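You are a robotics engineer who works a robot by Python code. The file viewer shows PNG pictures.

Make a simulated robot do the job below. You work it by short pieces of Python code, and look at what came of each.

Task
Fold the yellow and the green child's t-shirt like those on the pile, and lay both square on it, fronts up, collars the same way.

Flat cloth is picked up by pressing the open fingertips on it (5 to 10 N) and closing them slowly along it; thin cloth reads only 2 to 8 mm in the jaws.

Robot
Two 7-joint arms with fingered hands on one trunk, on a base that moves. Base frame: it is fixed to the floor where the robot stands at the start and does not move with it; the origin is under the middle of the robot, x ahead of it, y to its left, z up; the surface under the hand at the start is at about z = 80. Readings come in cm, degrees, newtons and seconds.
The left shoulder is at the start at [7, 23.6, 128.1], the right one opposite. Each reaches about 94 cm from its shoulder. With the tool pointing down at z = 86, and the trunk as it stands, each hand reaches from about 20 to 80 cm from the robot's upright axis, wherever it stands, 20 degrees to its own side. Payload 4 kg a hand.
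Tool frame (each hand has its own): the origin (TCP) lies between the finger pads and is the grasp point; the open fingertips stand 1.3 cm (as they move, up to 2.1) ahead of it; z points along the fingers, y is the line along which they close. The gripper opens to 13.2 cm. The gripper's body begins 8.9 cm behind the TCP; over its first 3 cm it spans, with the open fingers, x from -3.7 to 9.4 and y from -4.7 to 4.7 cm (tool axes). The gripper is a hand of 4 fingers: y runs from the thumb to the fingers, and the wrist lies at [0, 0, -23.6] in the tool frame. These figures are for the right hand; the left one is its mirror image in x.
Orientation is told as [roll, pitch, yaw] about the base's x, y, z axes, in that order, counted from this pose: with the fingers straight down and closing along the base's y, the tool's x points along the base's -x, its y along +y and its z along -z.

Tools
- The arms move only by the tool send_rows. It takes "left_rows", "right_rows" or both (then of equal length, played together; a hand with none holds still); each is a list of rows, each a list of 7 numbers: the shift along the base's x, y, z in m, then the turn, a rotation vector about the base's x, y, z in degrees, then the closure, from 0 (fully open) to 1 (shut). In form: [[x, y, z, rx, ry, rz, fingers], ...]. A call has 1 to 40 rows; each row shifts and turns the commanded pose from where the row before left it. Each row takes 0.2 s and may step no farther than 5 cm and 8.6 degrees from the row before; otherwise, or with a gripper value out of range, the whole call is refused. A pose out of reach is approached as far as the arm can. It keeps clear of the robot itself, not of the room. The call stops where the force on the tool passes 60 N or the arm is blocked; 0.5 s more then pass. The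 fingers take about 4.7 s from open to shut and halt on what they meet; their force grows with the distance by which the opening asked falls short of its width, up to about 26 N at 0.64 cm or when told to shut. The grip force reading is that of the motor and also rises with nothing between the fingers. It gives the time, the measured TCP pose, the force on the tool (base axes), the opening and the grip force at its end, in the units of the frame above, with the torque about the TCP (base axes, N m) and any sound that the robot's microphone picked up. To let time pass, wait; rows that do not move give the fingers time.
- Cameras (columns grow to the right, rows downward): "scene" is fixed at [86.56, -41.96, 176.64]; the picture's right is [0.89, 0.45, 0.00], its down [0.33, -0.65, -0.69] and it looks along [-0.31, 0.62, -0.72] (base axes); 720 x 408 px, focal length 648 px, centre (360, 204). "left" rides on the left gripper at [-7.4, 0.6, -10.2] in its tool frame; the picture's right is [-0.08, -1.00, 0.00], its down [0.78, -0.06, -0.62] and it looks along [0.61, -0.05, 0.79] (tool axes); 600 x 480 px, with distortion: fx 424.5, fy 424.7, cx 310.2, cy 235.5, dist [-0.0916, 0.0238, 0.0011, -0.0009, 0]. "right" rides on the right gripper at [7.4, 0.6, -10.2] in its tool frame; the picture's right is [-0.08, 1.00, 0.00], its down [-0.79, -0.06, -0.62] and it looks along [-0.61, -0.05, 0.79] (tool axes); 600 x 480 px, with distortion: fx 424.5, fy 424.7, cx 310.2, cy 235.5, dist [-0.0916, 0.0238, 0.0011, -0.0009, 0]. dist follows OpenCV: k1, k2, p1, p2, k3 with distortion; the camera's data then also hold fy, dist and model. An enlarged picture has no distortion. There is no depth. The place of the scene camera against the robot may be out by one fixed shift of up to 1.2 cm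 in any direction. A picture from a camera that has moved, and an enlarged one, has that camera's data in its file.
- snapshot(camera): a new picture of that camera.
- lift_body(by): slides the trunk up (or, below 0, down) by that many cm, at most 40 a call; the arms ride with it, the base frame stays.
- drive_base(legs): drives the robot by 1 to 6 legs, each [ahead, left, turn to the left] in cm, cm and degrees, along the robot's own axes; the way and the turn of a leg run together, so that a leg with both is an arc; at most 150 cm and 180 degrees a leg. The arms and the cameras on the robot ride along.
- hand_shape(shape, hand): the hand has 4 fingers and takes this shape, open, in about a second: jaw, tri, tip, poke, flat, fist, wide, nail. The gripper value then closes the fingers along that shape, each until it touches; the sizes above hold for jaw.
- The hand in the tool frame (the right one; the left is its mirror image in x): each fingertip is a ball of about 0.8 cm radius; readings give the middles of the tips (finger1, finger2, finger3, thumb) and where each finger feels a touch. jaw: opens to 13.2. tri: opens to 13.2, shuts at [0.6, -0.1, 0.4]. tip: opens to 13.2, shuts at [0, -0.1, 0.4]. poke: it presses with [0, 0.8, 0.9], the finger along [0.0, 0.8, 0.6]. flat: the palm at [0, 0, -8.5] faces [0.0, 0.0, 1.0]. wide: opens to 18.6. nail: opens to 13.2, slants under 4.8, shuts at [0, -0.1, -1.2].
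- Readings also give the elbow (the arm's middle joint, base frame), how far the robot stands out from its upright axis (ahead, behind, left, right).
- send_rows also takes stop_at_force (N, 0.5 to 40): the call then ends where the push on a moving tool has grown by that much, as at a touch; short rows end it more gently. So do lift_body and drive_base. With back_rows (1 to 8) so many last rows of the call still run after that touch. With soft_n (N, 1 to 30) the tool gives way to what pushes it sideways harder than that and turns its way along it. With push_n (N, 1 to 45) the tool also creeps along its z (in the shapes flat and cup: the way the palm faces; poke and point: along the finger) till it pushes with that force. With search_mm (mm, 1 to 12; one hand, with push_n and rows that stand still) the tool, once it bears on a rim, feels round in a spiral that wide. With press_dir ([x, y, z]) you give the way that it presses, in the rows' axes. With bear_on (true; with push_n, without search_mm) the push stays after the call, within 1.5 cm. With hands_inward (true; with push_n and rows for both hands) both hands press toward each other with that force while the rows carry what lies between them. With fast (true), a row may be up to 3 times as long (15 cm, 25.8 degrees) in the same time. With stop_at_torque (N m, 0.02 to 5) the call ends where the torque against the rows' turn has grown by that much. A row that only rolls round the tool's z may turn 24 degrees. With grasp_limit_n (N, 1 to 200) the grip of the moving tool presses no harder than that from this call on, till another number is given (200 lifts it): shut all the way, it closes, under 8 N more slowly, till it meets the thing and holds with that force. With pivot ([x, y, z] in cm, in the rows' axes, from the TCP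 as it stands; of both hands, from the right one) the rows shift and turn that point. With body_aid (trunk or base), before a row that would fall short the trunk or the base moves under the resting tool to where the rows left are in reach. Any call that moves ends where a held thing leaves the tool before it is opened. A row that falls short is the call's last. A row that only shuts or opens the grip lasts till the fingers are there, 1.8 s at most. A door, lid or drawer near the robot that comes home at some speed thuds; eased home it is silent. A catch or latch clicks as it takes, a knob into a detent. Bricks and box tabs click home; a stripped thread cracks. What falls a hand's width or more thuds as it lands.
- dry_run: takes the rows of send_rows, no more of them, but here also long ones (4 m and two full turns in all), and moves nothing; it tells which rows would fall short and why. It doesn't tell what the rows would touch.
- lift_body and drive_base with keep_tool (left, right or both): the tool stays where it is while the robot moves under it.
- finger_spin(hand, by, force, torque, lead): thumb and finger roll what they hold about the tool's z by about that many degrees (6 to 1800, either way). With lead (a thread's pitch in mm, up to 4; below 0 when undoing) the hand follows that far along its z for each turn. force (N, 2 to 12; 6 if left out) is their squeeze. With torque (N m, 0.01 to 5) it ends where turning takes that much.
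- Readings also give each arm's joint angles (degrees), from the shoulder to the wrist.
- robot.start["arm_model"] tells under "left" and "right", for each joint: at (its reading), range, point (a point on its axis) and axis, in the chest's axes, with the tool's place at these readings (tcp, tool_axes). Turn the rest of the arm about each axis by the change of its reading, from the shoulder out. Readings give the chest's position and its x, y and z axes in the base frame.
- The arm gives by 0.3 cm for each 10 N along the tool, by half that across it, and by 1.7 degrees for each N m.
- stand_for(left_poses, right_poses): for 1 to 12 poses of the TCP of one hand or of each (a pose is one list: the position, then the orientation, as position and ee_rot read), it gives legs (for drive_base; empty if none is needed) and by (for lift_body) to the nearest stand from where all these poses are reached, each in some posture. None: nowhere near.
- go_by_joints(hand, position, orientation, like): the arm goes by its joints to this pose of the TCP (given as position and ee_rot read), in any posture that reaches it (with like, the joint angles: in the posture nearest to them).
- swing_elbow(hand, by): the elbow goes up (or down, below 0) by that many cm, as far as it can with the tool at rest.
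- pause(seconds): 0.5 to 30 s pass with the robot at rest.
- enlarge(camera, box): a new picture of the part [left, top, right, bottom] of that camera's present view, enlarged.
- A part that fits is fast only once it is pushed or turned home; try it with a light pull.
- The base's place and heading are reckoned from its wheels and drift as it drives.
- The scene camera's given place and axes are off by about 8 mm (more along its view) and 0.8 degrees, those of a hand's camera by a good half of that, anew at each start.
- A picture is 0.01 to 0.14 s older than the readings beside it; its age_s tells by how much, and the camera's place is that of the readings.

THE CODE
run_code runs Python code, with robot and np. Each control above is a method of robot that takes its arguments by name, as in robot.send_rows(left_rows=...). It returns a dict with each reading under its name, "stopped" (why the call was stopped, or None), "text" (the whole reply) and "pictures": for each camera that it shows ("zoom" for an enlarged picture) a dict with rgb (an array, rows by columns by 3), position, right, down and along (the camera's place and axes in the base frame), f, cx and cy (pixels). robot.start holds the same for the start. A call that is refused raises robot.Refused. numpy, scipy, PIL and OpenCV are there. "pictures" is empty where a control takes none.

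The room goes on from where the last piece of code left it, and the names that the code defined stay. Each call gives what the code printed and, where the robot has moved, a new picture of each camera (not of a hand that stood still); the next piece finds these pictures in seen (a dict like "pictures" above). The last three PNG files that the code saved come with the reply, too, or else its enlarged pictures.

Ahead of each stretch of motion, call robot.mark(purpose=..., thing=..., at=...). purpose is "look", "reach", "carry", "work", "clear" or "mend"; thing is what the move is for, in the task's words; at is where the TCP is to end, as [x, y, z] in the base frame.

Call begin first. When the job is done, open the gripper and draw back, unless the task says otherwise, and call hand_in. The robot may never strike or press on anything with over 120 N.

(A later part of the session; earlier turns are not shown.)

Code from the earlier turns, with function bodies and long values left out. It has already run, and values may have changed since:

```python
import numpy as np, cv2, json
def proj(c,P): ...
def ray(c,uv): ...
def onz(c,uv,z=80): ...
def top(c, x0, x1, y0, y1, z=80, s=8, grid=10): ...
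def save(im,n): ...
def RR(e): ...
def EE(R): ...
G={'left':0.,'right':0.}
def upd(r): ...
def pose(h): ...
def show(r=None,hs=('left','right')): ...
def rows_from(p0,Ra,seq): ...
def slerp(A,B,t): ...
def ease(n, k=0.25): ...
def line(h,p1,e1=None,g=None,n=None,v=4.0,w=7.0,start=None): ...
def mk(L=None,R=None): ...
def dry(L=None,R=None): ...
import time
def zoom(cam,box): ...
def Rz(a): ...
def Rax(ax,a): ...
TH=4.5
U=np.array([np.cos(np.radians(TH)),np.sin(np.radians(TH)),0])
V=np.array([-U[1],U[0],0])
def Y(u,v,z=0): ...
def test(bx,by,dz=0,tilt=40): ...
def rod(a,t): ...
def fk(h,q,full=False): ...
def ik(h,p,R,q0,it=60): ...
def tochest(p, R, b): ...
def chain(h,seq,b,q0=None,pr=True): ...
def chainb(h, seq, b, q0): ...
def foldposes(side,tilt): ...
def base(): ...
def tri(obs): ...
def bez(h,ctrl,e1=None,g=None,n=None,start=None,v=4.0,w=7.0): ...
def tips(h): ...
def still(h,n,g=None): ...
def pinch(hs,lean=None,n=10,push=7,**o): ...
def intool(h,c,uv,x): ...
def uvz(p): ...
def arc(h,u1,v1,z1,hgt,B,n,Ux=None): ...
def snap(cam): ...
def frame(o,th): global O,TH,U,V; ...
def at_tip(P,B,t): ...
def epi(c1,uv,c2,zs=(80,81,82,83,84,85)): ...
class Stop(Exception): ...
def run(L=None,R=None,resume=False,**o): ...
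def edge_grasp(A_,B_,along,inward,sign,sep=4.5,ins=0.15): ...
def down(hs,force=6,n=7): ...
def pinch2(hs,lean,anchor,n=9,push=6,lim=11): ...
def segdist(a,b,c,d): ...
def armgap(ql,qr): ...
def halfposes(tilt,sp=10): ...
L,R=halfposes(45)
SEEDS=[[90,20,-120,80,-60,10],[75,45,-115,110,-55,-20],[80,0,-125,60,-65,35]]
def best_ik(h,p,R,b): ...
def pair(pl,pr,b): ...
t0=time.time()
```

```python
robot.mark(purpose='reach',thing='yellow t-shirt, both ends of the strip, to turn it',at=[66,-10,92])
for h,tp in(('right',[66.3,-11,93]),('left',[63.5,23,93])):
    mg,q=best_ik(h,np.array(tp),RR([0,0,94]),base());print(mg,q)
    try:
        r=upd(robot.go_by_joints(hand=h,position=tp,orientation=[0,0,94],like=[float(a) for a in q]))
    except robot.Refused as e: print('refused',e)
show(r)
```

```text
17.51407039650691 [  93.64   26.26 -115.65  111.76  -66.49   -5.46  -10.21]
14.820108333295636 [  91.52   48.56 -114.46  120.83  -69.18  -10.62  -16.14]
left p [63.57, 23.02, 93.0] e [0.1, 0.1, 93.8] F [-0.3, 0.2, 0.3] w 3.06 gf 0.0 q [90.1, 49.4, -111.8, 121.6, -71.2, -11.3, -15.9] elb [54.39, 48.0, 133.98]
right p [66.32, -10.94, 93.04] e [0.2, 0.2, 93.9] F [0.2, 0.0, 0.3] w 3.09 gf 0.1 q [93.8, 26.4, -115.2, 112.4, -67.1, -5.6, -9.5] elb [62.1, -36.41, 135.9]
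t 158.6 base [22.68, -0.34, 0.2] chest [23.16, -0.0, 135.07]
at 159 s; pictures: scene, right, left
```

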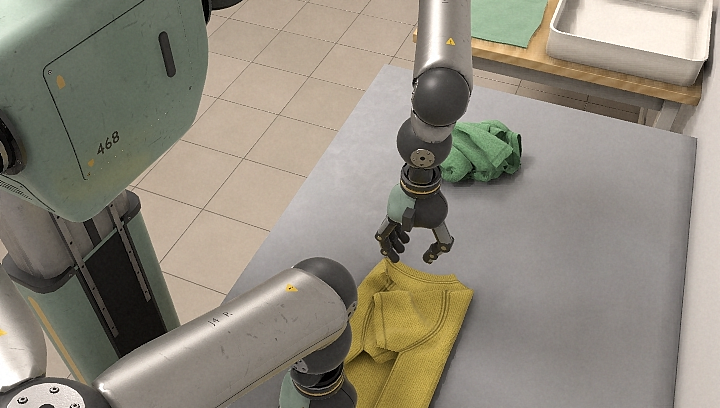

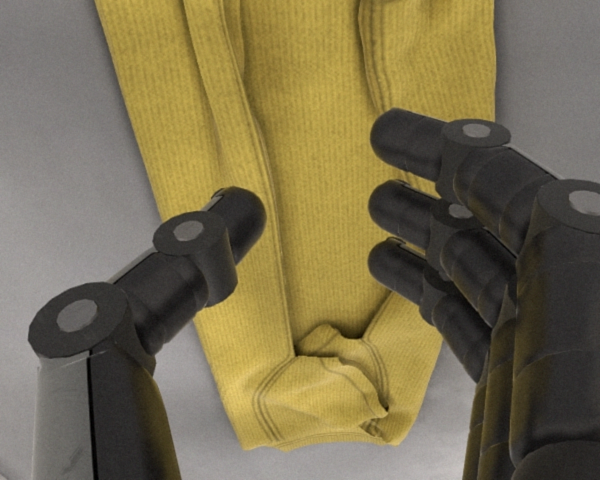

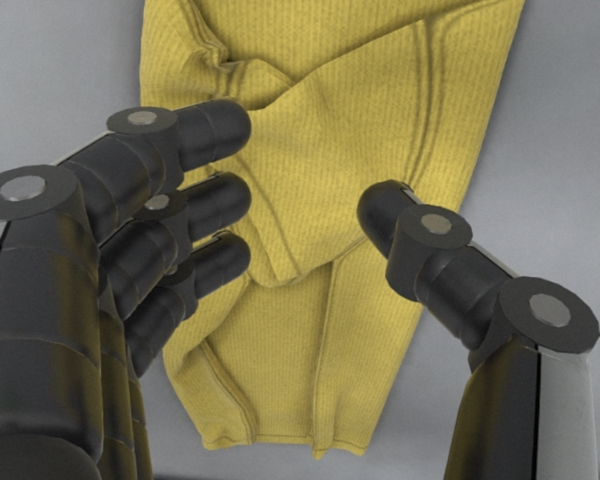

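```python
save(top(seen['right'],45,85,-22,36,z=81,s=13,grid=5),'t1.png')
save(top(seen['left'],45,85,-22,36,z=81,s=13,grid=5),'t2.png')
z=zoom('left',[140,290,400,480]);save(z['rgb'],'z1.png')
```

```text
at 159 s; pictures: t1.png, t2.png, z1.png
```

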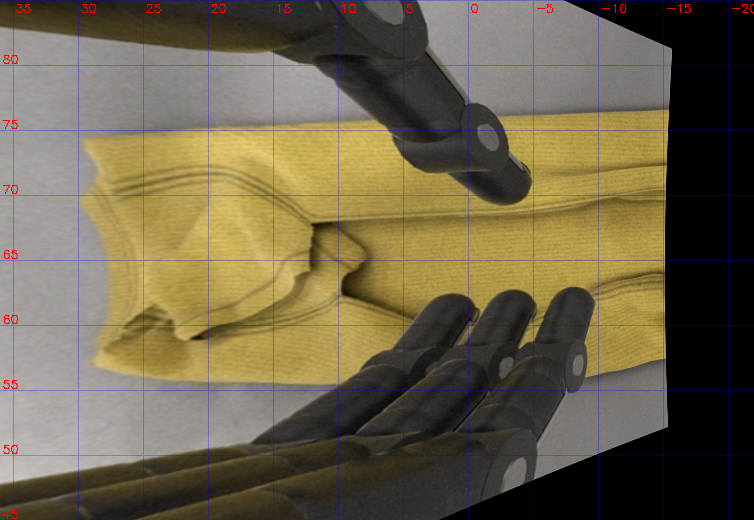

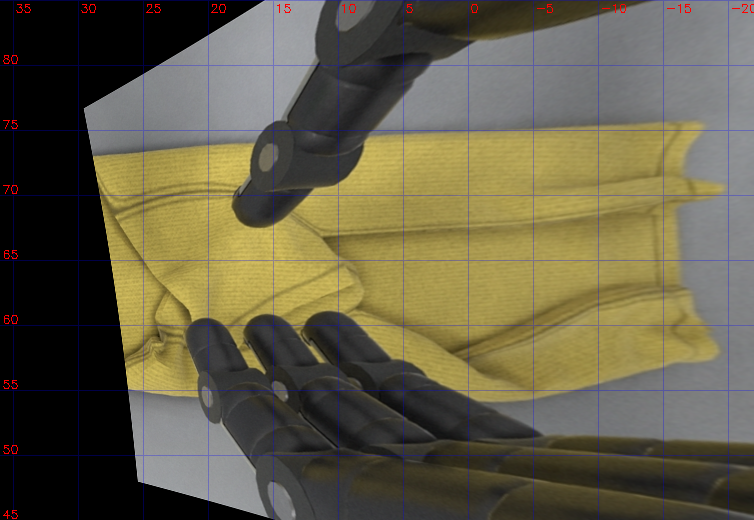

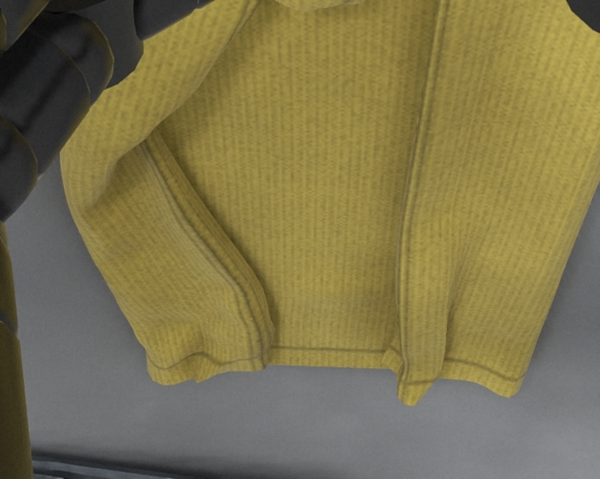

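```python
pl0=np.array([64.0,21.5,83.0]);pr0=np.array([66.9,-10,82.6])
L=line('left',pl0,[0.8,0,93.5],g=0.12,n=16);R=line('right',pr0,[0.8,0,93.5],g=0.10,n=16)
C0=np.array([65.1,6.7,0]);C1=np.array([64.5,2,0])
def slide(p,A,g,C0,C1,ang,n): return [(Rz(ang*t)@(p-C0)+C0+(C1-C0)*t,Rz(ang*t)@A,g) for t in ease(n)]
L2=slide(pl0-[0,0,1],L[-1][1],.12,C0,C1,86.5,22);R2=slide(pr0-[0,0,1],R[-1][1],.1,C0,C1,86.5,22)
r=dry(L+L2,R+R2)
if 'every row' in r['text']:
    r=run(L,R);r=down(['left','right'],force=4,n=10);show(r)
```

```text
every row is in reach
left fingertips at the last pose, as now bent (base frame): [[47.3, -0.6, 81.5], [49.6, -0.6, 81.4], [51.9, -0.6, 81.5], [49.6, 4.4, 81.5]]
right fingertips at the last pose, as now bent (base frame): [[83.6, 0.3, 81.1], [81.3, 0.3, 81.0], [79.0, 0.3, 81.1], [81.3, 5.2, 81.2]]
left z 81.82 F [-0.4, 0.1, 1.4] cop y -1.11 cop x 5.09
right z 81.75 F [-0.7, -0.3, 3.4] cop y -3.45 cop x 1.41
left p [63.9, 21.48, 81.82] e [0.5, 0.0, 93.7] F [-0.4, 0.1, 1.4] w 11.56 gf 0.0 q [76.6, 42.2, -114.9, 107.3, -59.9, -18.9, -24.3] elb [56.09, 44.81, 127.41]
right p [66.87, -10.0, 81.75] e [0.4, -0.1, 93.9] F [-0.7, -0.3, 3.4] w 11.93 gf 0.1 q [81.6, 20.9, -120.7, 97.8, -57.4, -11.9, -18.3] elb [62.5, -33.41, 128.6]
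t 164.7 base [22.68, -0.34, 0.2] chest [23.09, -0.01, 135.08]
at 165 s; pictures: scene, right, left
```

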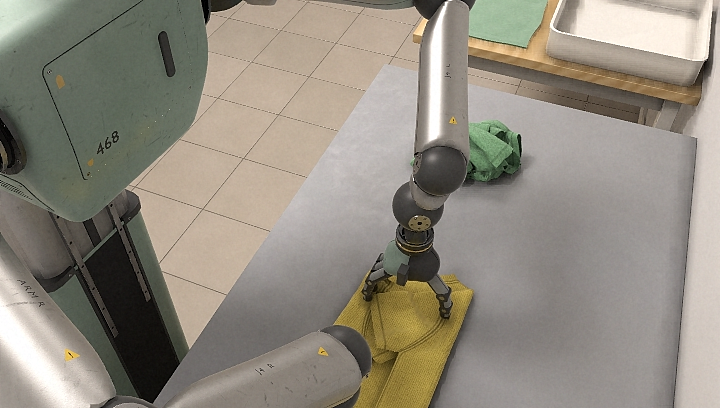

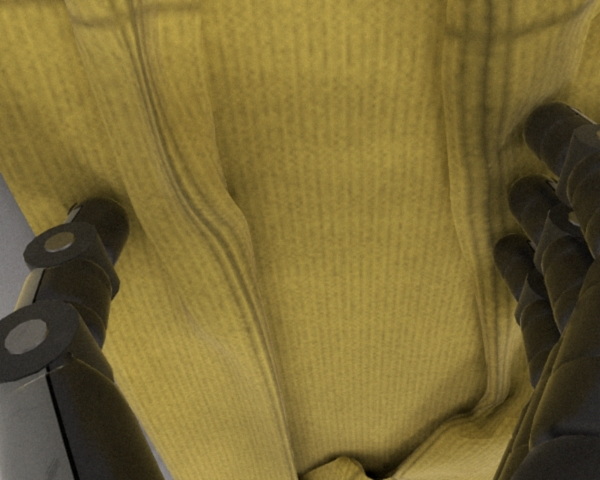

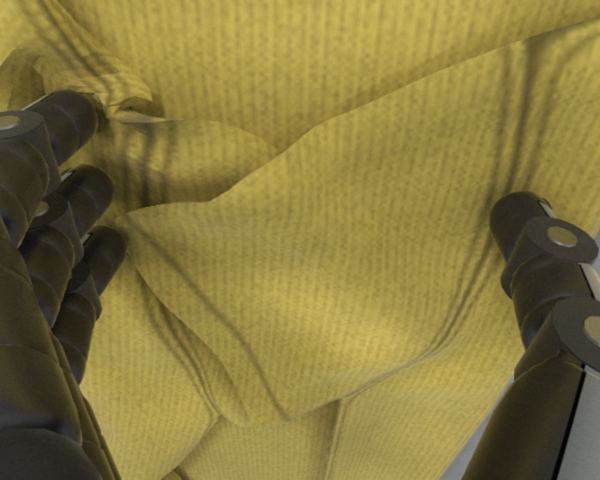

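```python
r=upd(robot.send_rows(left_rows=still('left',2),right_rows=still('right',2),push_n=4,press_dir=[0,0,-1]))
L2=slide(*pose('left'),G['left'],C0,C1,86.5,24);R2=slide(*pose('right'),G['right'],C0,C1,86.5,24)
KW,_=mk(L2,R2)
robot.mark(purpose='work',thing='yellow t-shirt, slide the strip a quarter turn',at=list(R2[-1][0]))
r=upd(robot.send_rows(**{k:v[:9] for k,v in KW.items()},push_n=4,press_dir=[0,0,-1]));show(r)
```

```text
left p [56.34, 17.22, 81.58] e [0.7, 0.0, 124.4] F [0.9, 1.5, 4.6] w 11.7 gf 0.0 q [69.3, 40.1, -111.4, 117.5, -64.8, -29.2, 17.9] elb [55.79, 43.72, 124.0]
right p [74.99, -8.41, 81.75] e [0.2, -0.1, 124.1] F [-0.4, -0.3, 3.5] w 11.87 gf 0.1 q [84.7, 12.3, -125.2, 80.3, -53.4, 0.6, -54.1] elb [63.91, -28.41, 130.08]
t 168.1 base [22.68, -0.34, 0.2] chest [23.08, -0.02, 135.07]
at 168 s; pictures: scene, right, left
```

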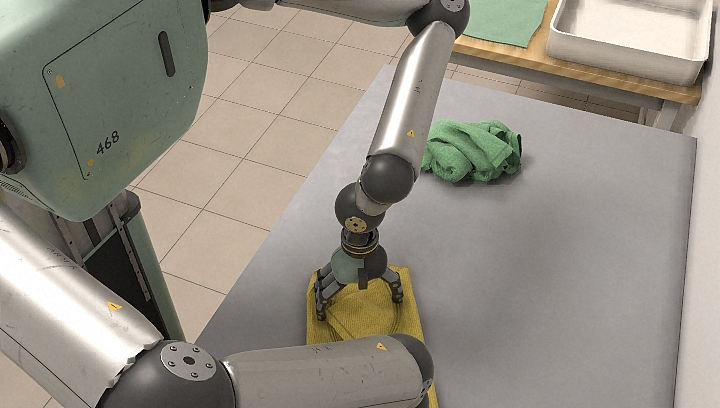

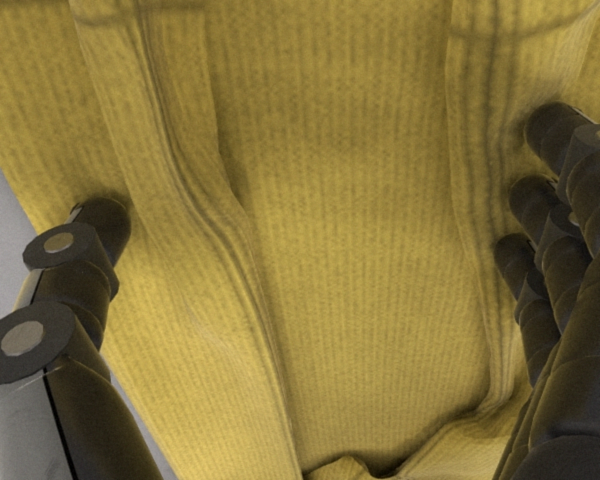

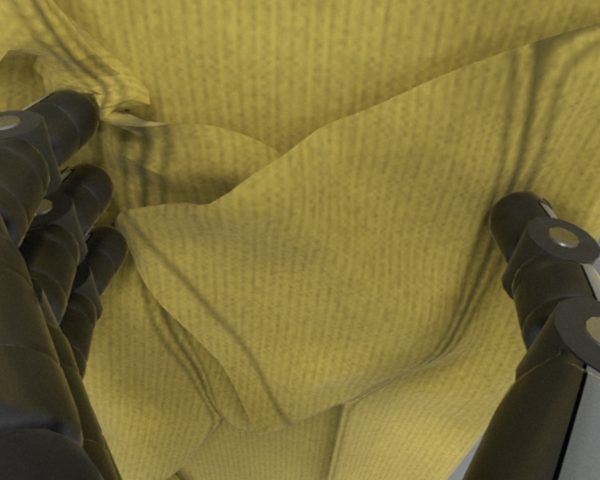

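```python
r=upd(robot.send_rows(**{k:v[9:] for k,v in KW.items()},push_n=4,press_dir=[0,0,-1]));show(r)
X=np.array([1.,0,0]);Yy=np.array([0,1.,0])
BL=Rax(X,-7)@RR([1,0,90]);BR=Rax(X,7)@RR([1,0,90]);print(BL[:,2],BR[:,2])
robot.mark(purpose='reach',thing='yellow t-shirt, hem corners',at=[85,-4.5,87])
L=line('left',pose('left')[0]+[0,0,3.5],n=2);R=line('right',pose('right')[0]+[0,0,3.5],n=2)
L+=bez('left',[L[-1][0]+[3,5,4],[72,14,90],[84,9.5,87.5]],BL,g=0.74,n=18,start=L[-1])
R+=bez('right',[R[-1][0]+[0,-3,3],[84,-5,87.5]],BR,g=0.74,n=18,start=R[-1])
r=dry(L,R)
if 'every row' in r['text']:
    r=run(L,R,resume=True);show(r)
```

```text
left p [49.61, 1.69, 81.58] e [0.5, -0.2, -179.8] F [0.2, 1.2, 4.7] w 11.49 gf 0.0 q [58.8, 13.0, -104.3, 112.3, -81.6, -36.2, 100.4] elb [58.69, 28.38, 116.6]
right p [81.32, 2.87, 81.84] e [0.4, -0.3, -179.6] F [0.5, -0.4, 5.5] w 11.93 gf 0.1 q [84.1, -14.3, -140.9, 49.0, -45.8, 24.9, -104.1] elb [62.42, -12.98, 129.28]
t 171.6 base [22.68, -0.34, 0.2] chest [23.08, -0.04, 135.08]
[-0.02 -0.12 -0.99] [-0.02  0.12 -0.99]
every row is in reach
left fingertips at the last pose, as now bent (base frame): [[77.4, 11.7, 86.7], [77.5, 9.4, 87.0], [77.5, 7.1, 87.3], [90.8, 9.4, 86.8]]
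right fingertips at the last pose, as now bent (base frame): [[77.0, -7.3, 86.6], [77.0, -5.0, 87.0], [77.1, -2.7, 87.3], [90.7, -5.1, 86.8]]
left p [84.13, 9.41, 87.36] e [1.1, 7.2, 90.2] F [-0.2, 0.2, 0.4] w 3.54 gf 0.1 q [89.8, 11.8, -126.3, 66.0, -50.0, 18.2, -30.0] elb [64.11, 28.29, 133.22]
right p [83.9, -5.1, 87.34] e [1.1, -6.9, 89.9] F [0.2, 0.2, 0.2] w 3.57 gf 0.1 q [79.2, 10.0, -103.5, 57.4, -66.7, 4.3, -41.1] elb [63.69, -26.51, 127.89]
t 176.9 base [22.68, -0.34, 0.2] chest [23.26, -0.01, 135.15]
at 177 s; pictures: scene, right, left
```

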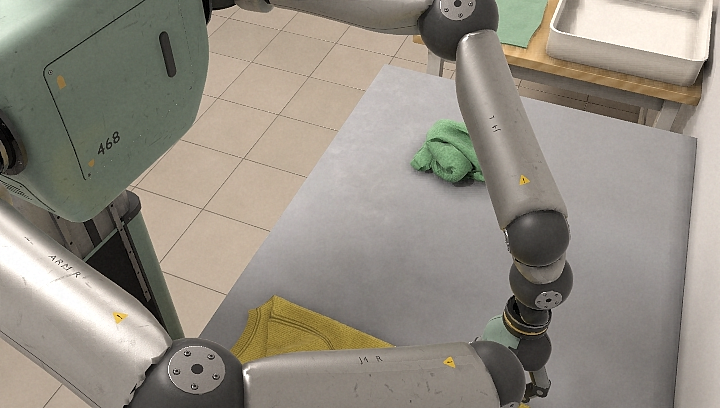

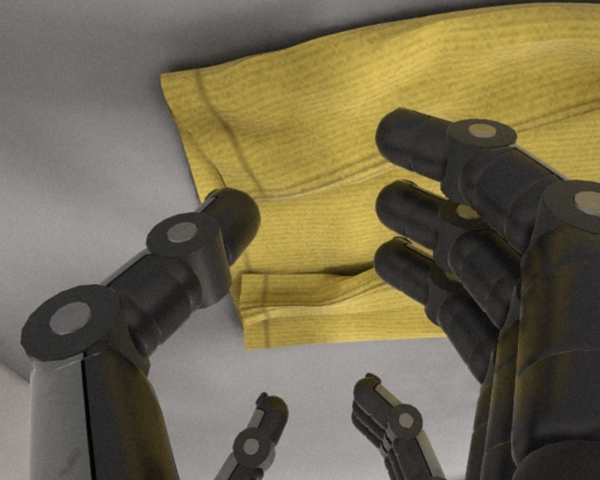

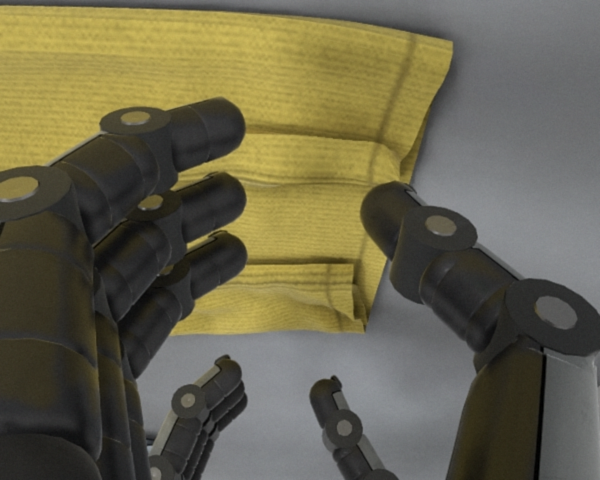

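```python
for z in(80.5,81.5):
    print('R',onz(seen['right'],[[160,75],[200,195],[232,290],[246,348],[520,4]],z)[:,:2].round(1).tolist())
    print('L',onz(seen['left'],[[453,41],[412,180],[366,331],[0,6]],z)[:,:2].round(1).tolist())
print(tri([(seen['right'],[160,75]),(seen['left'],[366,331])]),tri([(seen['right'],[246,348]),(seen['left'],[453,41])]))
zs=zoom('scene',[200,270,440,408]);save(top(zs,30,75,-15,25,z=80.8,s=14,grid=5),'t1.png')
```

```text
R [[89.5, -7.1], [89.5, -1.0], [89.5, 6.5], [89.9, 13.3], [75.9, -8.7]]
L [[89.0, 12.7], [89.0, 6.2], [89.0, -7.0], [72.2, 12.8]]
R [[89.1, -7.5], [89.1, -1.8], [89.1, 5.2], [89.5, 11.6], [76.4, -9.0]]
L [[88.6, 13.1], [88.6, 6.9], [88.7, -5.4], [72.9, 13.1]]
(array([89.28, -7.12, 80.47]), [array([ 5.5, -1.2]), array([3. , 1.1])]) (array([89.33, 12.74, 80.72]), [array([ 5.9, -1.9]), array([11.4,  3.1])])
at 177 s; pictures: t1.png
```

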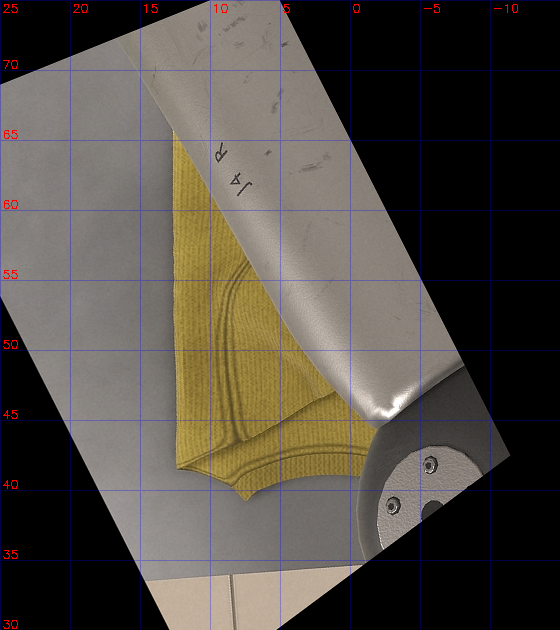

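```python
BL=Rax(X,-3)@RR([1,0,90]);BR=Rax(X,3)@RR([1,0,90])
L=line('left',[88.9-0.45-2.75,9.7,82.3],BL,g=0.72,n=5);R=line('right',[89.4-0.45-2.75,-4.1,82.5],BR,g=0.72,n=5)
r=dry(L,R)
if 'every row' in r['text']:
    r=run(L,R);r=down(['left','right'],force=6,n=8);show(r)
```

```text
every row is in reach
left fingertips at the last pose, as now bent (base frame): [[83.1, 12.1, 81.8], [83.1, 9.8, 81.9], [83.1, 7.5, 82.0], [88.3, 9.8, 82.0]]
right fingertips at the last pose, as now bent (base frame): [[83.6, -6.4, 81.9], [83.5, -4.1, 82.1], [83.5, -1.8, 82.2], [88.8, -4.1, 82.2]]
left z 81.68 F [-1.4, 0.5, 5.7] cop y -1.24 cop x 0.18
right z 81.81 F [0.0, 1.1, 9.7] cop y 2.07 cop x 1.45
left p [85.65, 9.77, 81.68] e [1.0, 3.0, 90.0] F [-1.4, 0.5, 5.7] w 3.6 gf 0.0 q [81.2, 3.1, -128.9, 47.8, -51.4, 20.3, -35.7] elb [63.71, 23.09, 127.89]
right p [86.15, -4.11, 81.81] e [1.1, -2.9, 89.9] F [0.0, 1.1, 9.7] w 3.43 gf 0.1 q [73.4, -7.5, -114.2, 25.5, -64.1, 14.5, -50.4] elb [62.0, -16.1, 124.2]
t 181.5 base [22.68, -0.34, 0.2] chest [23.09, -0.02, 135.14]
at 182 s; pictures: scene, right, left
```

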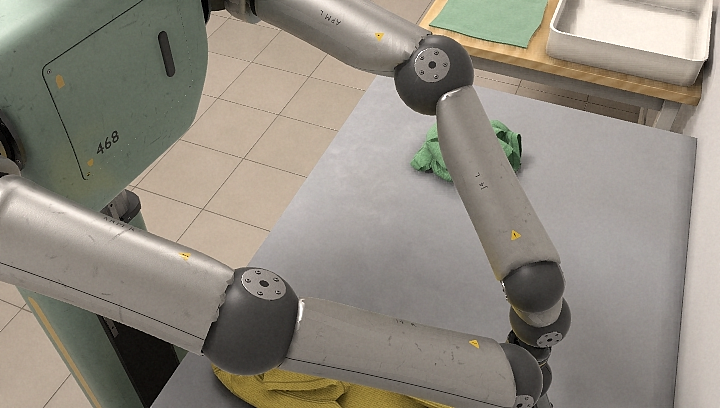

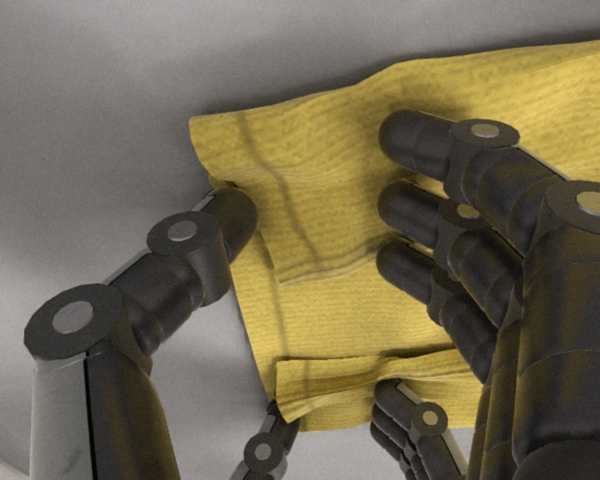

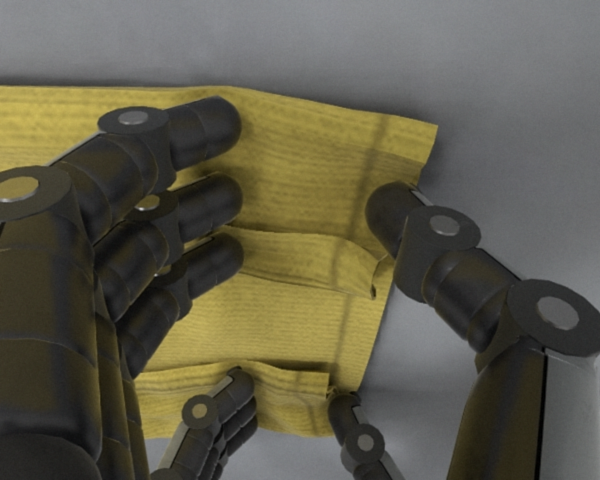

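```python
robot.mark(purpose='work',thing='yellow t-shirt, pinch both hem corners',at=list(pose('right')[0]))
r=pinch2(['left','right'],{'left':0.4,'right':-1.8},{'left':1.3,'right':1.3},n=10,lim=13)
z=zoom('right',[180,80,420,272]);save(z['rgb'],'z1.png')
z=zoom('left',[200,80,440,272]);save(z['rgb'],'z2.png')
```

```text
left [84.4, 9.79, 81.44] w 0.99 gf 12.9 [[-2.32, 0.77, 0.18], [0.01, 1.11, 0.43], [2.33, 0.84, 0.32], [-0.04, -0.81, 0.11]] [0.5, 0.2, 7.2]
right [84.91, -4.14, 81.62] w 0.95 gf 12.5 [[2.29, 0.57, 0.35], [0.04, 1.18, 0.36], [-2.34, 0.69, 0.29], [0.01, -0.92, 0.13]] [1.3, 0.6, 5.5]
at 185 s; pictures: scene, right, left, z1.png, z2.png
```

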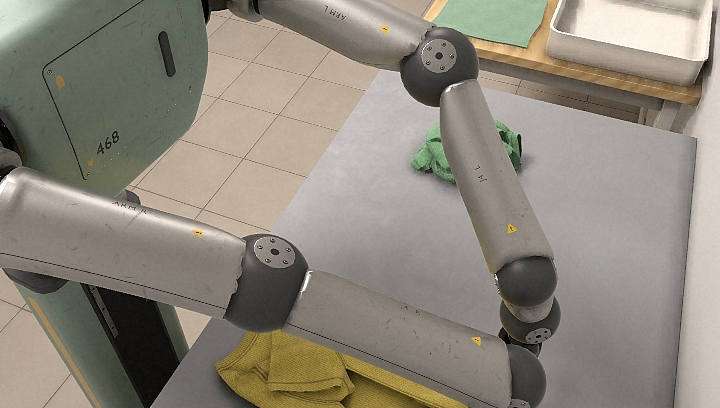

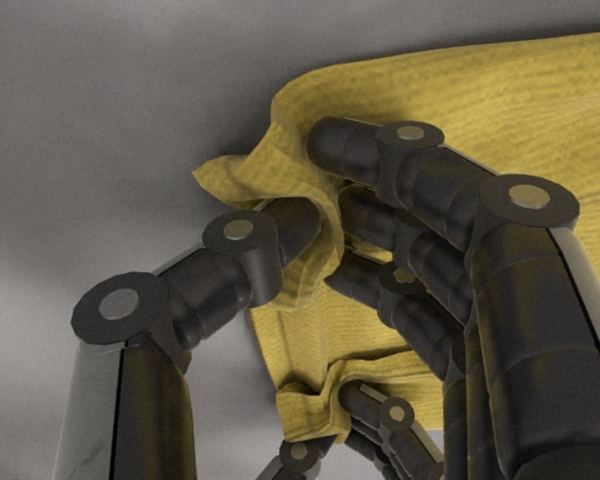

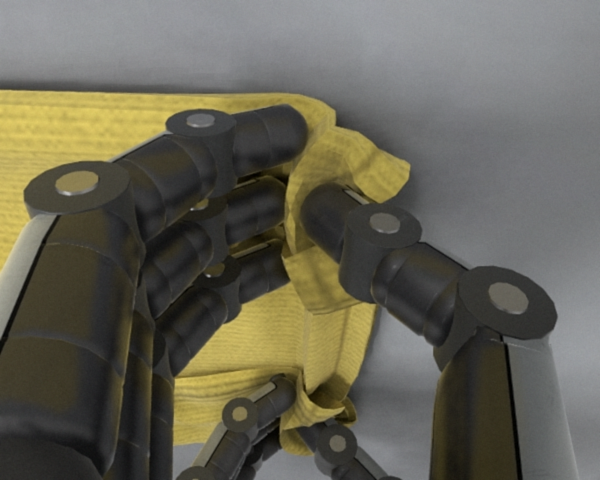

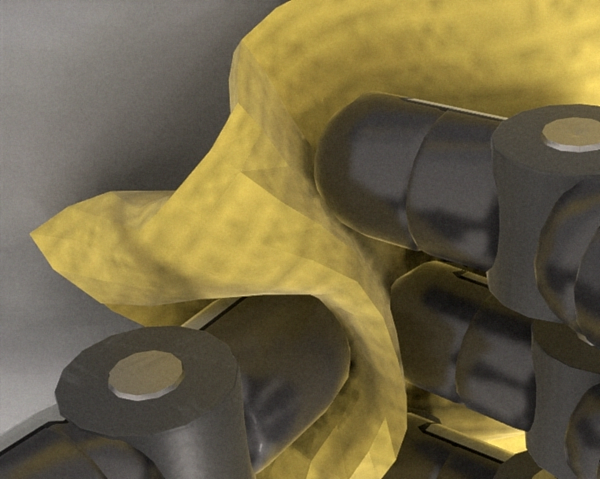

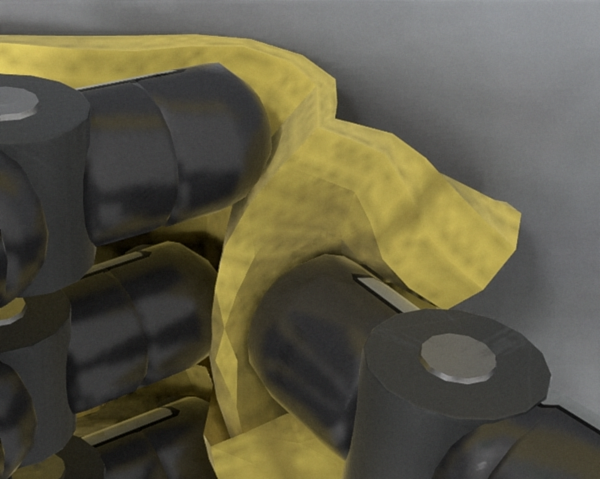

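```python
BL=Rax(Yy,-12)@Rax(X,-5)@RR([0,0,90]);BR=Rax(Yy,-12)@Rax(X,5)@RR([0,0,90])
pl,_=pose('left');pr,_=pose('right')
L=bez('left',[pl+[-1.5,0,6],pl+[-6,0,11],pl+[-12,0,13]],BL,n=10);R=bez('right',[pr+[-1.5,0,6],pr+[-6,0,11],pr+[-12,0,13]],BR,n=10)
r=dry(L,R)
if 'every row' in r['text']:
    robot.mark(purpose='work',thing='yellow t-shirt, fold the hem up to the collar',at=[45.3,-4.1,84.5])
    r=run(L,R);show(r)
    cl=snap('left');cr=snap('right')
    r=upd(robot.drive_base(legs=[[-19,0,0]]));show(r)
    zs=zoom('scene',[200,270,440,408]);save(top(zs,30,75,-15,25,z=80.8,s=14,grid=5),'t1.png')
    save(np.hstack([cl['rgb'],cr['rgb']]),'z1.png')
```

```text
every row is in reach
left fingertips at the last pose, as now bent (base frame): [[71.7, 12.0, 93.5], [71.3, 9.7, 93.5], [71.6, 7.5, 93.9], [73.2, 9.8, 94.3]]
right fingertips at the last pose, as now bent (base frame): [[72.4, -6.4, 93.8], [71.8, -4.1, 93.7], [72.2, -1.8, 94.1], [73.7, -4.1, 94.5]]
left p [72.42, 9.8, 94.24] e [-11.9, 4.9, 89.0] F [-0.2, -0.5, 0.2] w 0.27 gf 12.8 q [98.2, 27.6, -119.8, 112.6, -56.5, -14.2, -9.2] elb [61.5, 37.3, 138.0]
right p [72.84, -4.16, 94.36] e [-12.1, -5.0, 91.4] F [0.5, 0.4, 0.4] w 0.14 gf 13.7 q [90.0, 21.8, -108.2, 106.8, -65.9, -16.8, -7.8] elb [63.09, -33.6, 134.01]
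t 190.1 base [22.68, -0.34, 0.2] chest [23.22, 0.01, 134.96]
left p [53.31, 9.76, 94.28] e [-12.0, 4.9, 89.1] F [0.4, -0.3, -0.4] w 0.2 gf 13.4 q [98.2, 27.5, -119.8, 112.6, -56.5, -14.2, -9.2] elb [42.39, 37.18, 138.02]
right p [53.78, -4.07, 94.45] e [-12.2, -5.0, 91.5] F [0.3, 0.5, 0.4] w 0.1 gf 13.4 q [90.0, 21.7, -108.2, 106.7, -65.9, -16.8, -7.7] elb [44.18, -33.6, 133.99]
t 192.4 base [3.61, -0.15, 0.2] chest [4.05, -0.11, 134.96]
at 193 s; pictures: scene, right, left, t1.png, z1.png
```

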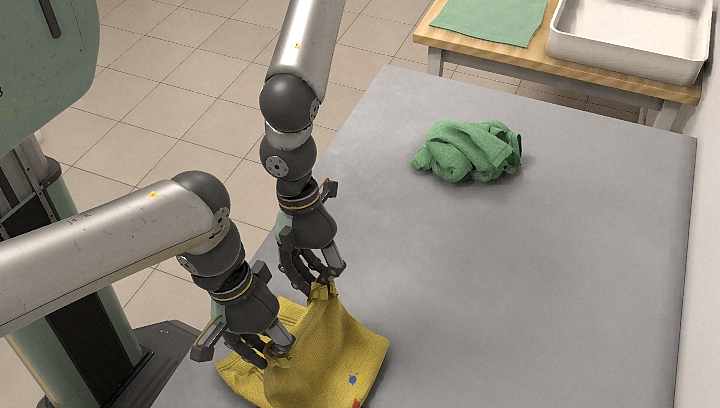

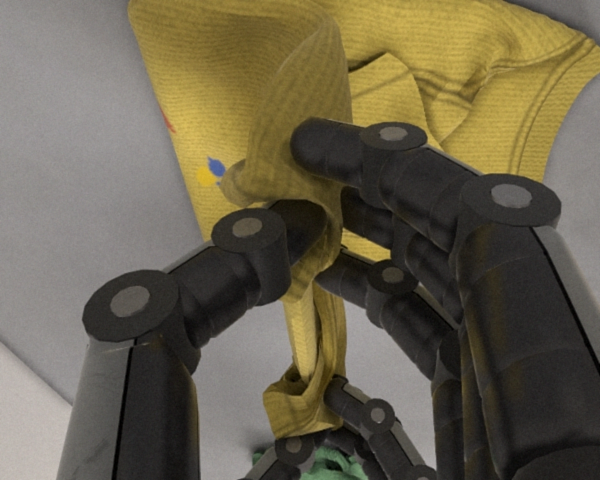

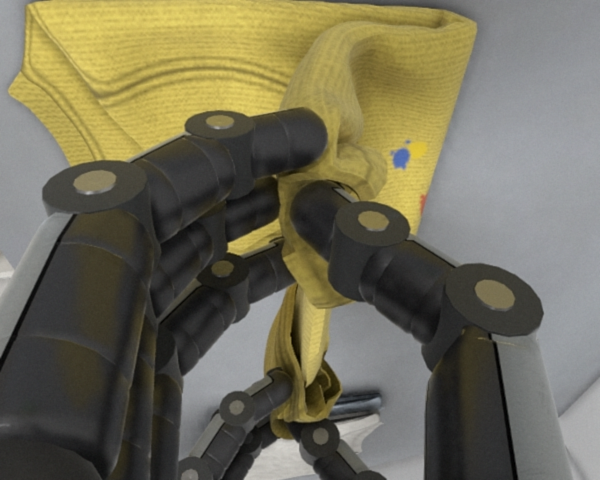

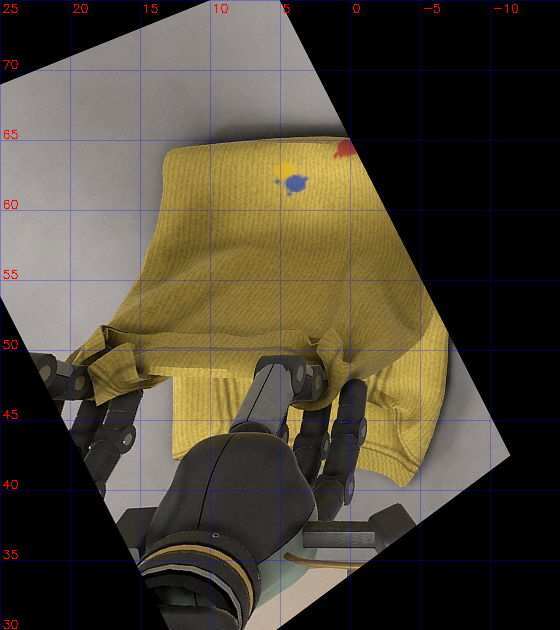

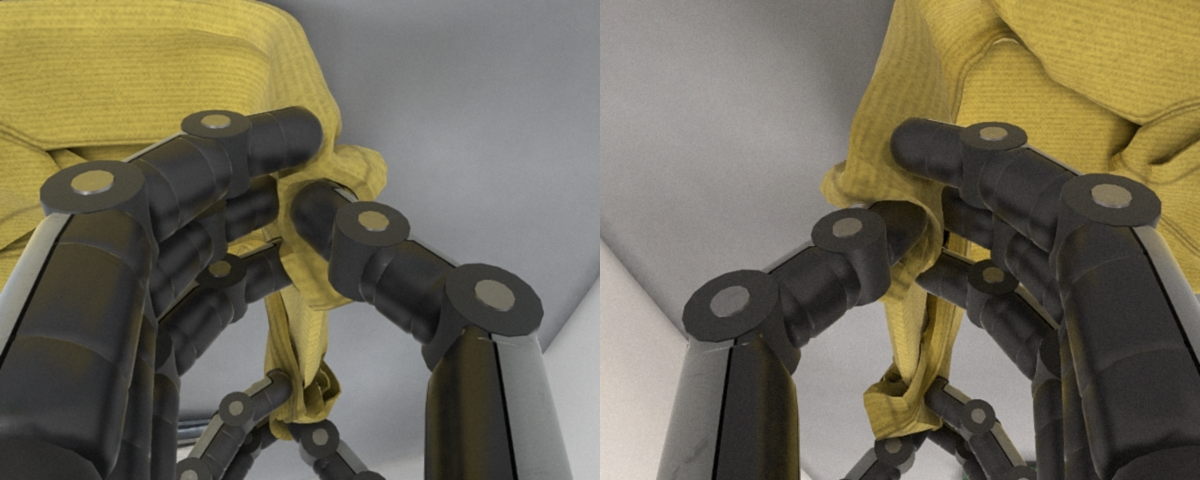

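```python
print(onz(seen['left'],[[27,2],[9,92],[476,20]],80.6),onz(seen['right'],[[598,43],[128,5]],80.6))
for t in(40,35,30):
    BL=Rax(Yy,-t)@Rax(X,-5)@RR([0,0,90]);BR=Rax(Yy,-t)@Rax(X,5)@RR([0,0,90])
    L=bez('left',[[48.5,9.6,91],[45.2,9.5,84.2]],BL,n=10);R=bez('right',[[49,-4.2,91],[45.6,-4.3,84.4]],BR,n=10)
    r=dry(L,R)
    if 'every row' in r['text']: break
if 'every row' in r['text']:
    r=run(L,R);show(r)
    zs=zoom('scene',[200,270,440,408]);save(top(zs,30,75,-15,25,z=82,s=14,grid=5),'t1.png')
```

```text
[[42.74 12.41 80.6 ]
 [40.49  8.12 80.6 ]
 [65.64 11.97 80.6 ]] [[42.47 -4.88 80.6 ]
 [67.11 -6.84 80.6 ]]
every row is in reach
left fingertips at the last pose, as now bent (base frame): [[45.3, 11.8, 83.7], [44.6, 9.5, 82.9], [45.0, 7.2, 83.7], [45.7, 9.5, 84.4]]
right fingertips at the last pose, as now bent (base frame): [[45.9, -6.6, 83.9], [45.1, -4.2, 83.1], [45.5, -2.0, 84.0], [46.3, -4.3, 84.6]]
left p [45.24, 9.5, 84.17] e [-40.2, 3.9, 86.7] F [-0.1, -0.4, 0.3] w 0.17 gf 12.8 q [79.4, 18.9, -138.4, 121.1, -35.4, -73.5, -8.5] elb [43.1, 32.81, 126.51]
right p [45.72, -4.31, 84.32] e [-40.1, -3.8, 93.3] F [1.2, 0.1, 1.5] w 0.07 gf 12.7 q [71.5, 12.4, -124.8, 114.7, -64.9, -72.5, 11.2] elb [42.89, -28.5, 122.3]
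t 195.6 base [3.63, -0.15, 0.2] chest [4.1, -0.11, 134.97]
at 196 s; pictures: scene, right, left, t1.png
```

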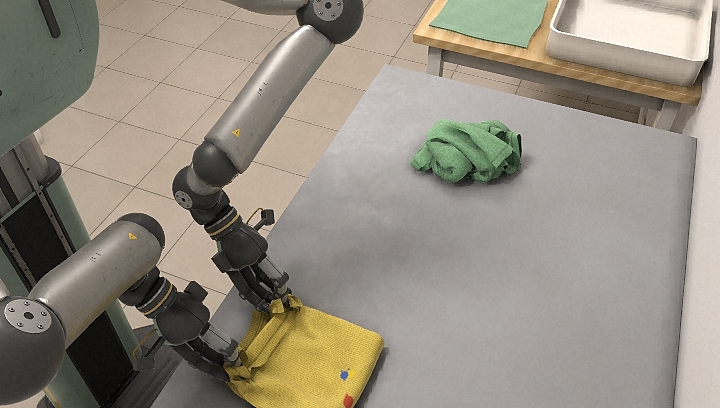

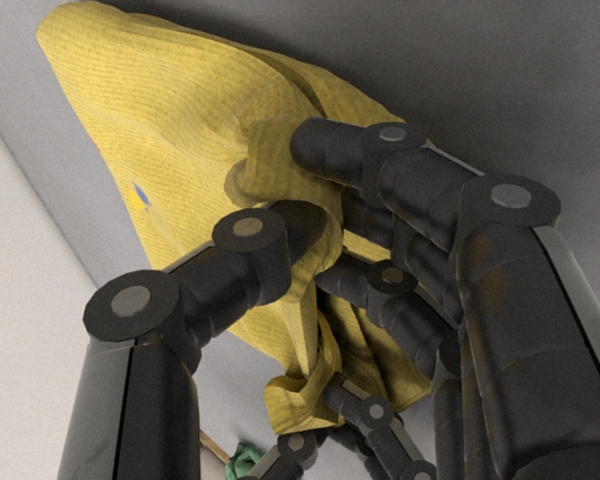

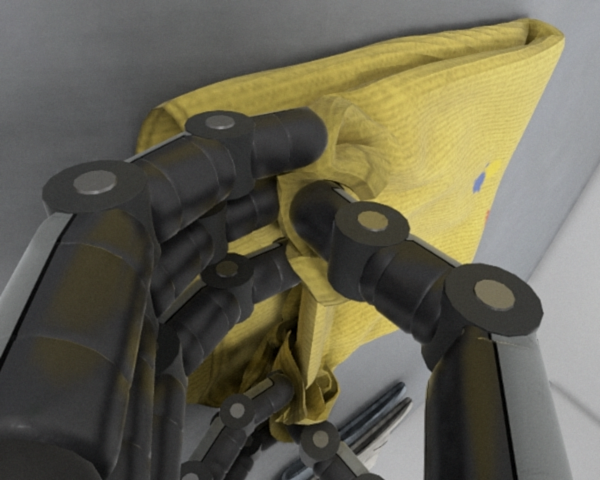

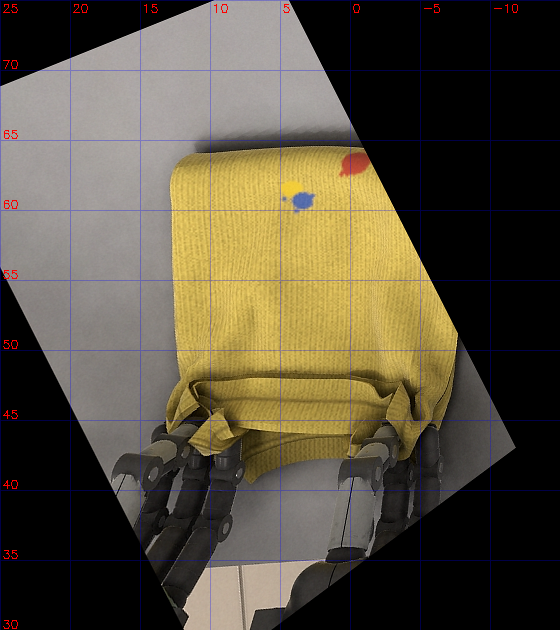

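```python
robot.mark(purpose='clear',thing='yellow t-shirt, let go of the hem',at=[42,-4.3,89])
L=line('left',pose('left')[0]+[-0.6,0,0.9],g=0.76,n=7);R=line('right',pose('right')[0]+[-0.6,0,0.9],g=0.76,n=7)
L+=line('left',L[-1][0]+[-2.5,0,2.5],Rax(Yy,-32)@Rax(X,-5)@RR([0,0,90]),g=.72,n=3,start=L[-1]);R+=line('right',R[-1][0]+[-2.5,0,2.5],Rax(Yy,-32)@Rax(X,5)@RR([0,0,90]),g=.72,n=3,start=R[-1])
BL=Rax(X,-4)@RR([0,0,90]);BR=Rax(X,4)@RR([0,0,90])
L2=bez('left',[L[-1][0]+[1,0,6],[54,10,93],[61,10,90]],BL,g=0.6,n=11,start=L[-1])
R2=bez('right',[R[-1][0]+[1,0,6],[54,-4.5,93],[61,-4.5,90]],BR,g=0.6,n=11,start=R[-1])
r=dry(L+L2,R+R2)
if 'every row' in r['text']:
    r=run(L,R,resume=True)
    robot.mark(purpose='reach',thing='yellow t-shirt, the folded end',at=[62,-4.3,83])
    r=run(L2,R2,resume=True);show(r)
    zs=zoom('scene',[200,270,440,408]);save(top(zs,30,75,-15,25,z=82,s=14,grid=5),'t1.png')
```

```text
every row is in reach
left fingertips at the last pose, as now bent (base frame): [[60.7, 12.3, 89.6], [59.7, 10.0, 89.4], [60.6, 7.7, 89.7], [61.5, 10.0, 89.9]]
right fingertips at the last pose, as now bent (base frame): [[60.8, -6.8, 89.6], [59.7, -4.4, 89.5], [60.6, -2.2, 89.8], [61.6, -4.5, 89.9]]
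left p [60.95, 9.98, 89.96] e [0.1, 3.8, 89.9] F [-0.6, 0.1, 0.1] w 5.17 gf 0.0 q [81.8, 21.1, -101.8, 77.4, -70.7, -2.3, -34.1] elb [43.6, 33.2, 129.62]
right p [61.01, -4.37, 89.94] e [-0.1, -3.9, 90.3] F [-0.2, 0.3, 0.3] w 5.24 gf 0.0 q [86.7, 12.4, -110.9, 74.9, -64.5, 3.8, -26.3] elb [45.21, -28.1, 131.91]
t 201.3 base [3.63, -0.15, 0.2] chest [4.3, -0.08, 134.98]
at 201 s; pictures: scene, right, left, t1.png
```

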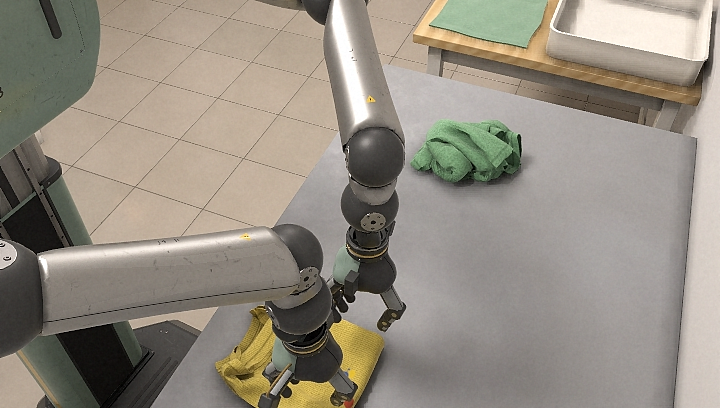

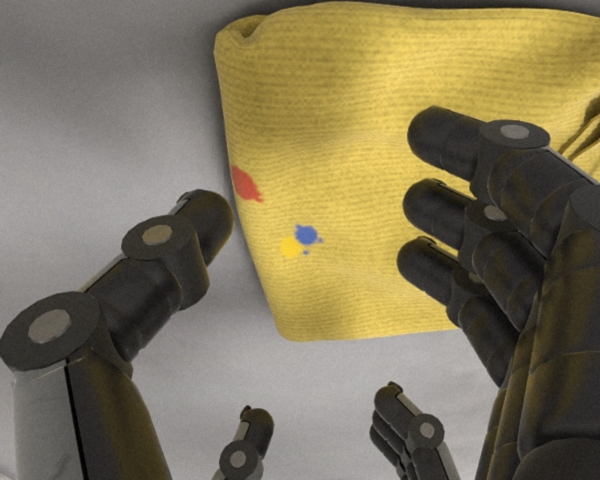

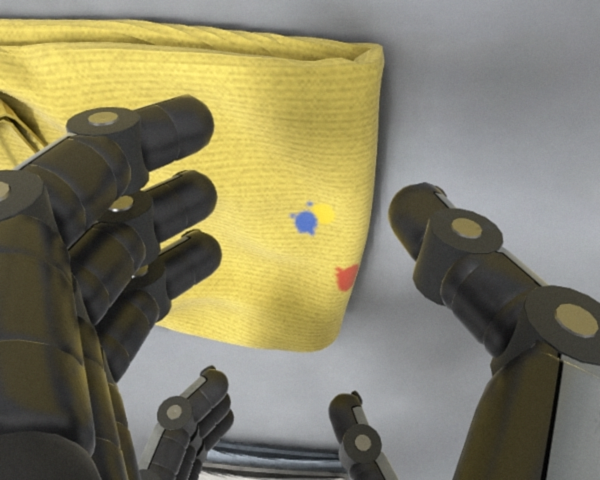

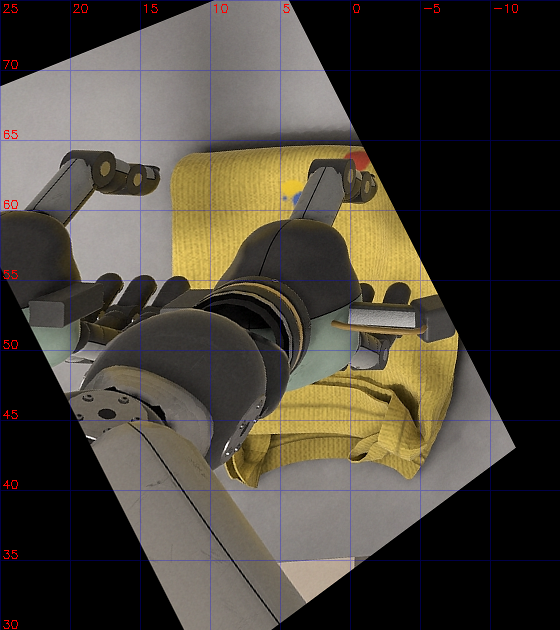

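```python
for z in(81,82):
    print('R',onz(seen['right'],[[215,45],[228,150],[280,335],[330,2]],z)[:,:2].round(1).tolist())
    print('L',onz(seen['left'],[[383,50],[377,170],[333,345],[300,38]],z)[:,:2].round(1).tolist())
print('blue',tri([(seen['right'],[306,235]),(seen['left'],[306,222])]))
fr=onz(seen['right'],[[222,100]],81.3)[0];fl=onz(seen['left'],[[381,100]],81.3)[0];print(fr,fl)
BL=Rax(X,-3)@RR([5,0,90]);BR=Rax(X,3)@RR([5,0,90])
L=line('left',[fl[0]+1.2-2.6,9.2,82.5],BL,g=0.74,n=7);R=line('right',[fr[0]+1.2-2.6,-4.0,82.7],BR,g=0.74,n=7)
r=dry(L,R)
if 'every row' in r['text']:
    r=run(L,R,resume=True);r=down(['left','right'],force=5,n=8);show(r)
```

```text
R [[64.9, -7.0], [65.3, -1.8], [64.6, 14.1], [59.9, -8.3]]
L [[63.8, 12.3], [64.6, 6.3], [64.1, -9.7], [60.2, 12.5]]
R [[64.7, -7.3], [65.1, -2.4], [64.4, 12.6], [60.0, -8.5]]
L [[63.6, 12.6], [64.4, 6.9], [63.9, -8.3], [60.2, 12.8]]
blue (array([61.48,  3.26, 82.  ]), [array([ 6.2, -0.5]), array([6.4, 0.7])])
[65.03 -4.59 81.3 ] [64.06 10.2  81.3 ]
every row is in reach
left fingertips at the last pose, as now bent (base frame): [[59.2, 11.5, 82.2], [59.2, 9.2, 82.3], [59.2, 6.9, 82.4], [66.1, 9.2, 81.8]]
right fingertips at the last pose, as now bent (base frame): [[60.2, -6.3, 82.5], [60.2, -4.0, 82.6], [60.2, -1.8, 82.7], [67.1, -4.0, 82.2]]
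left z 81.97 F [-0.6, -0.2, 2.4] cop y 0.84 cop x 0.04
right z 82.22 F [-0.2, 0.4, 3.5] cop y 0.85 cop x 2.29
left p [62.71, 9.21, 81.97] e [5.0, 3.0, 90.1] F [-0.6, -0.2, 2.4] w 3.54 gf 0.2 q [75.0, 8.6, -107.2, 51.0, -67.0, 5.7, -45.7] elb [43.89, 25.8, 125.1]
right p [63.65, -4.08, 82.22] e [5.0, -2.8, 89.8] F [-0.2, 0.4, 3.5] w 2.92 gf 0.6 q [77.9, -1.4, -118.3, 43.6, -62.3, 16.3, -39.1] elb [44.31, -19.9, 126.31]
t 205.1 base [3.63, -0.15, 0.2] chest [4.23, -0.1, 134.98]
at 205 s; pictures: scene, right, left
```

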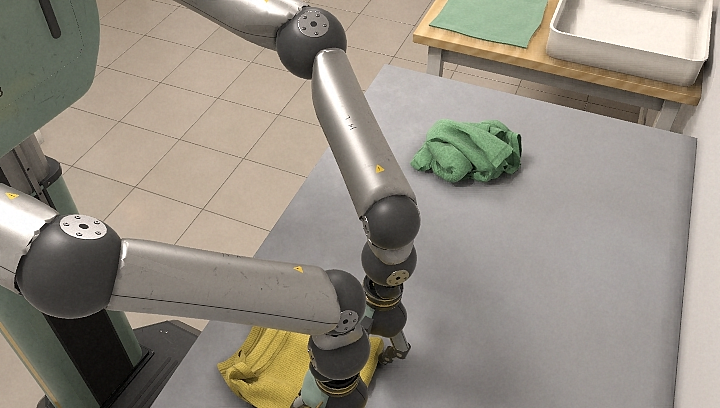

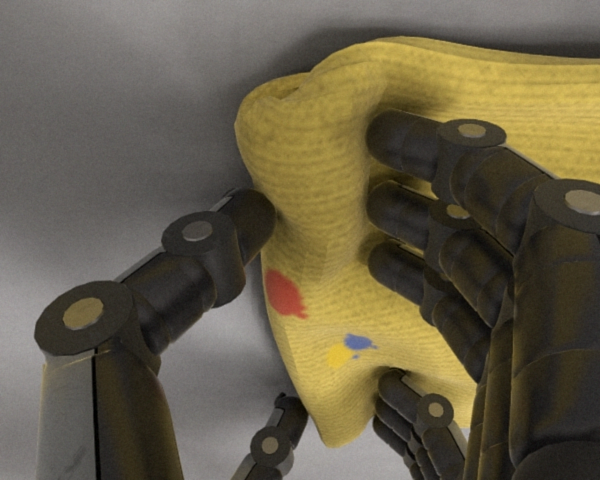

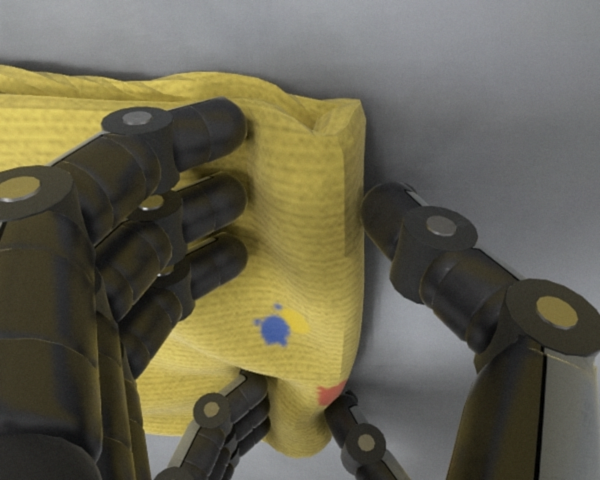

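```python
robot.mark(purpose='work',thing='yellow t-shirt, pinch the folded end',at=list(pose('right')[0]))
r=pinch2(['left','right'],{'left':-4,'right':-4},{'left':1.0,'right':0.7},n=10,push=5,lim=14)
z=zoom('right',[180,40,480,280]);save(z['rgb'],'z1.png')
z=zoom('left',[150,40,450,280]);save(z['rgb'],'z2.png')
```

```text
left [61.82, 9.17, 81.82] w 1.33 gf 13.4 [[-2.26, 1.17, 0.4], [-0.04, 1.35, 0.51], [2.38, 1.05, 0.33], [0.0, -0.96, 0.1]] [0.8, 0.0, 5.7]
right [63.01, -4.01, 82.09] w 0.99 gf 14.2 [[2.3, 1.12, 0.41], [-0.05, 1.36, 0.47], [-2.25, 1.06, 0.38], [-0.05, -0.82, 0.04]] [-0.1, 1.0, 6.3]
at 209 s; pictures: scene, right, left, z1.png, z2.png
```

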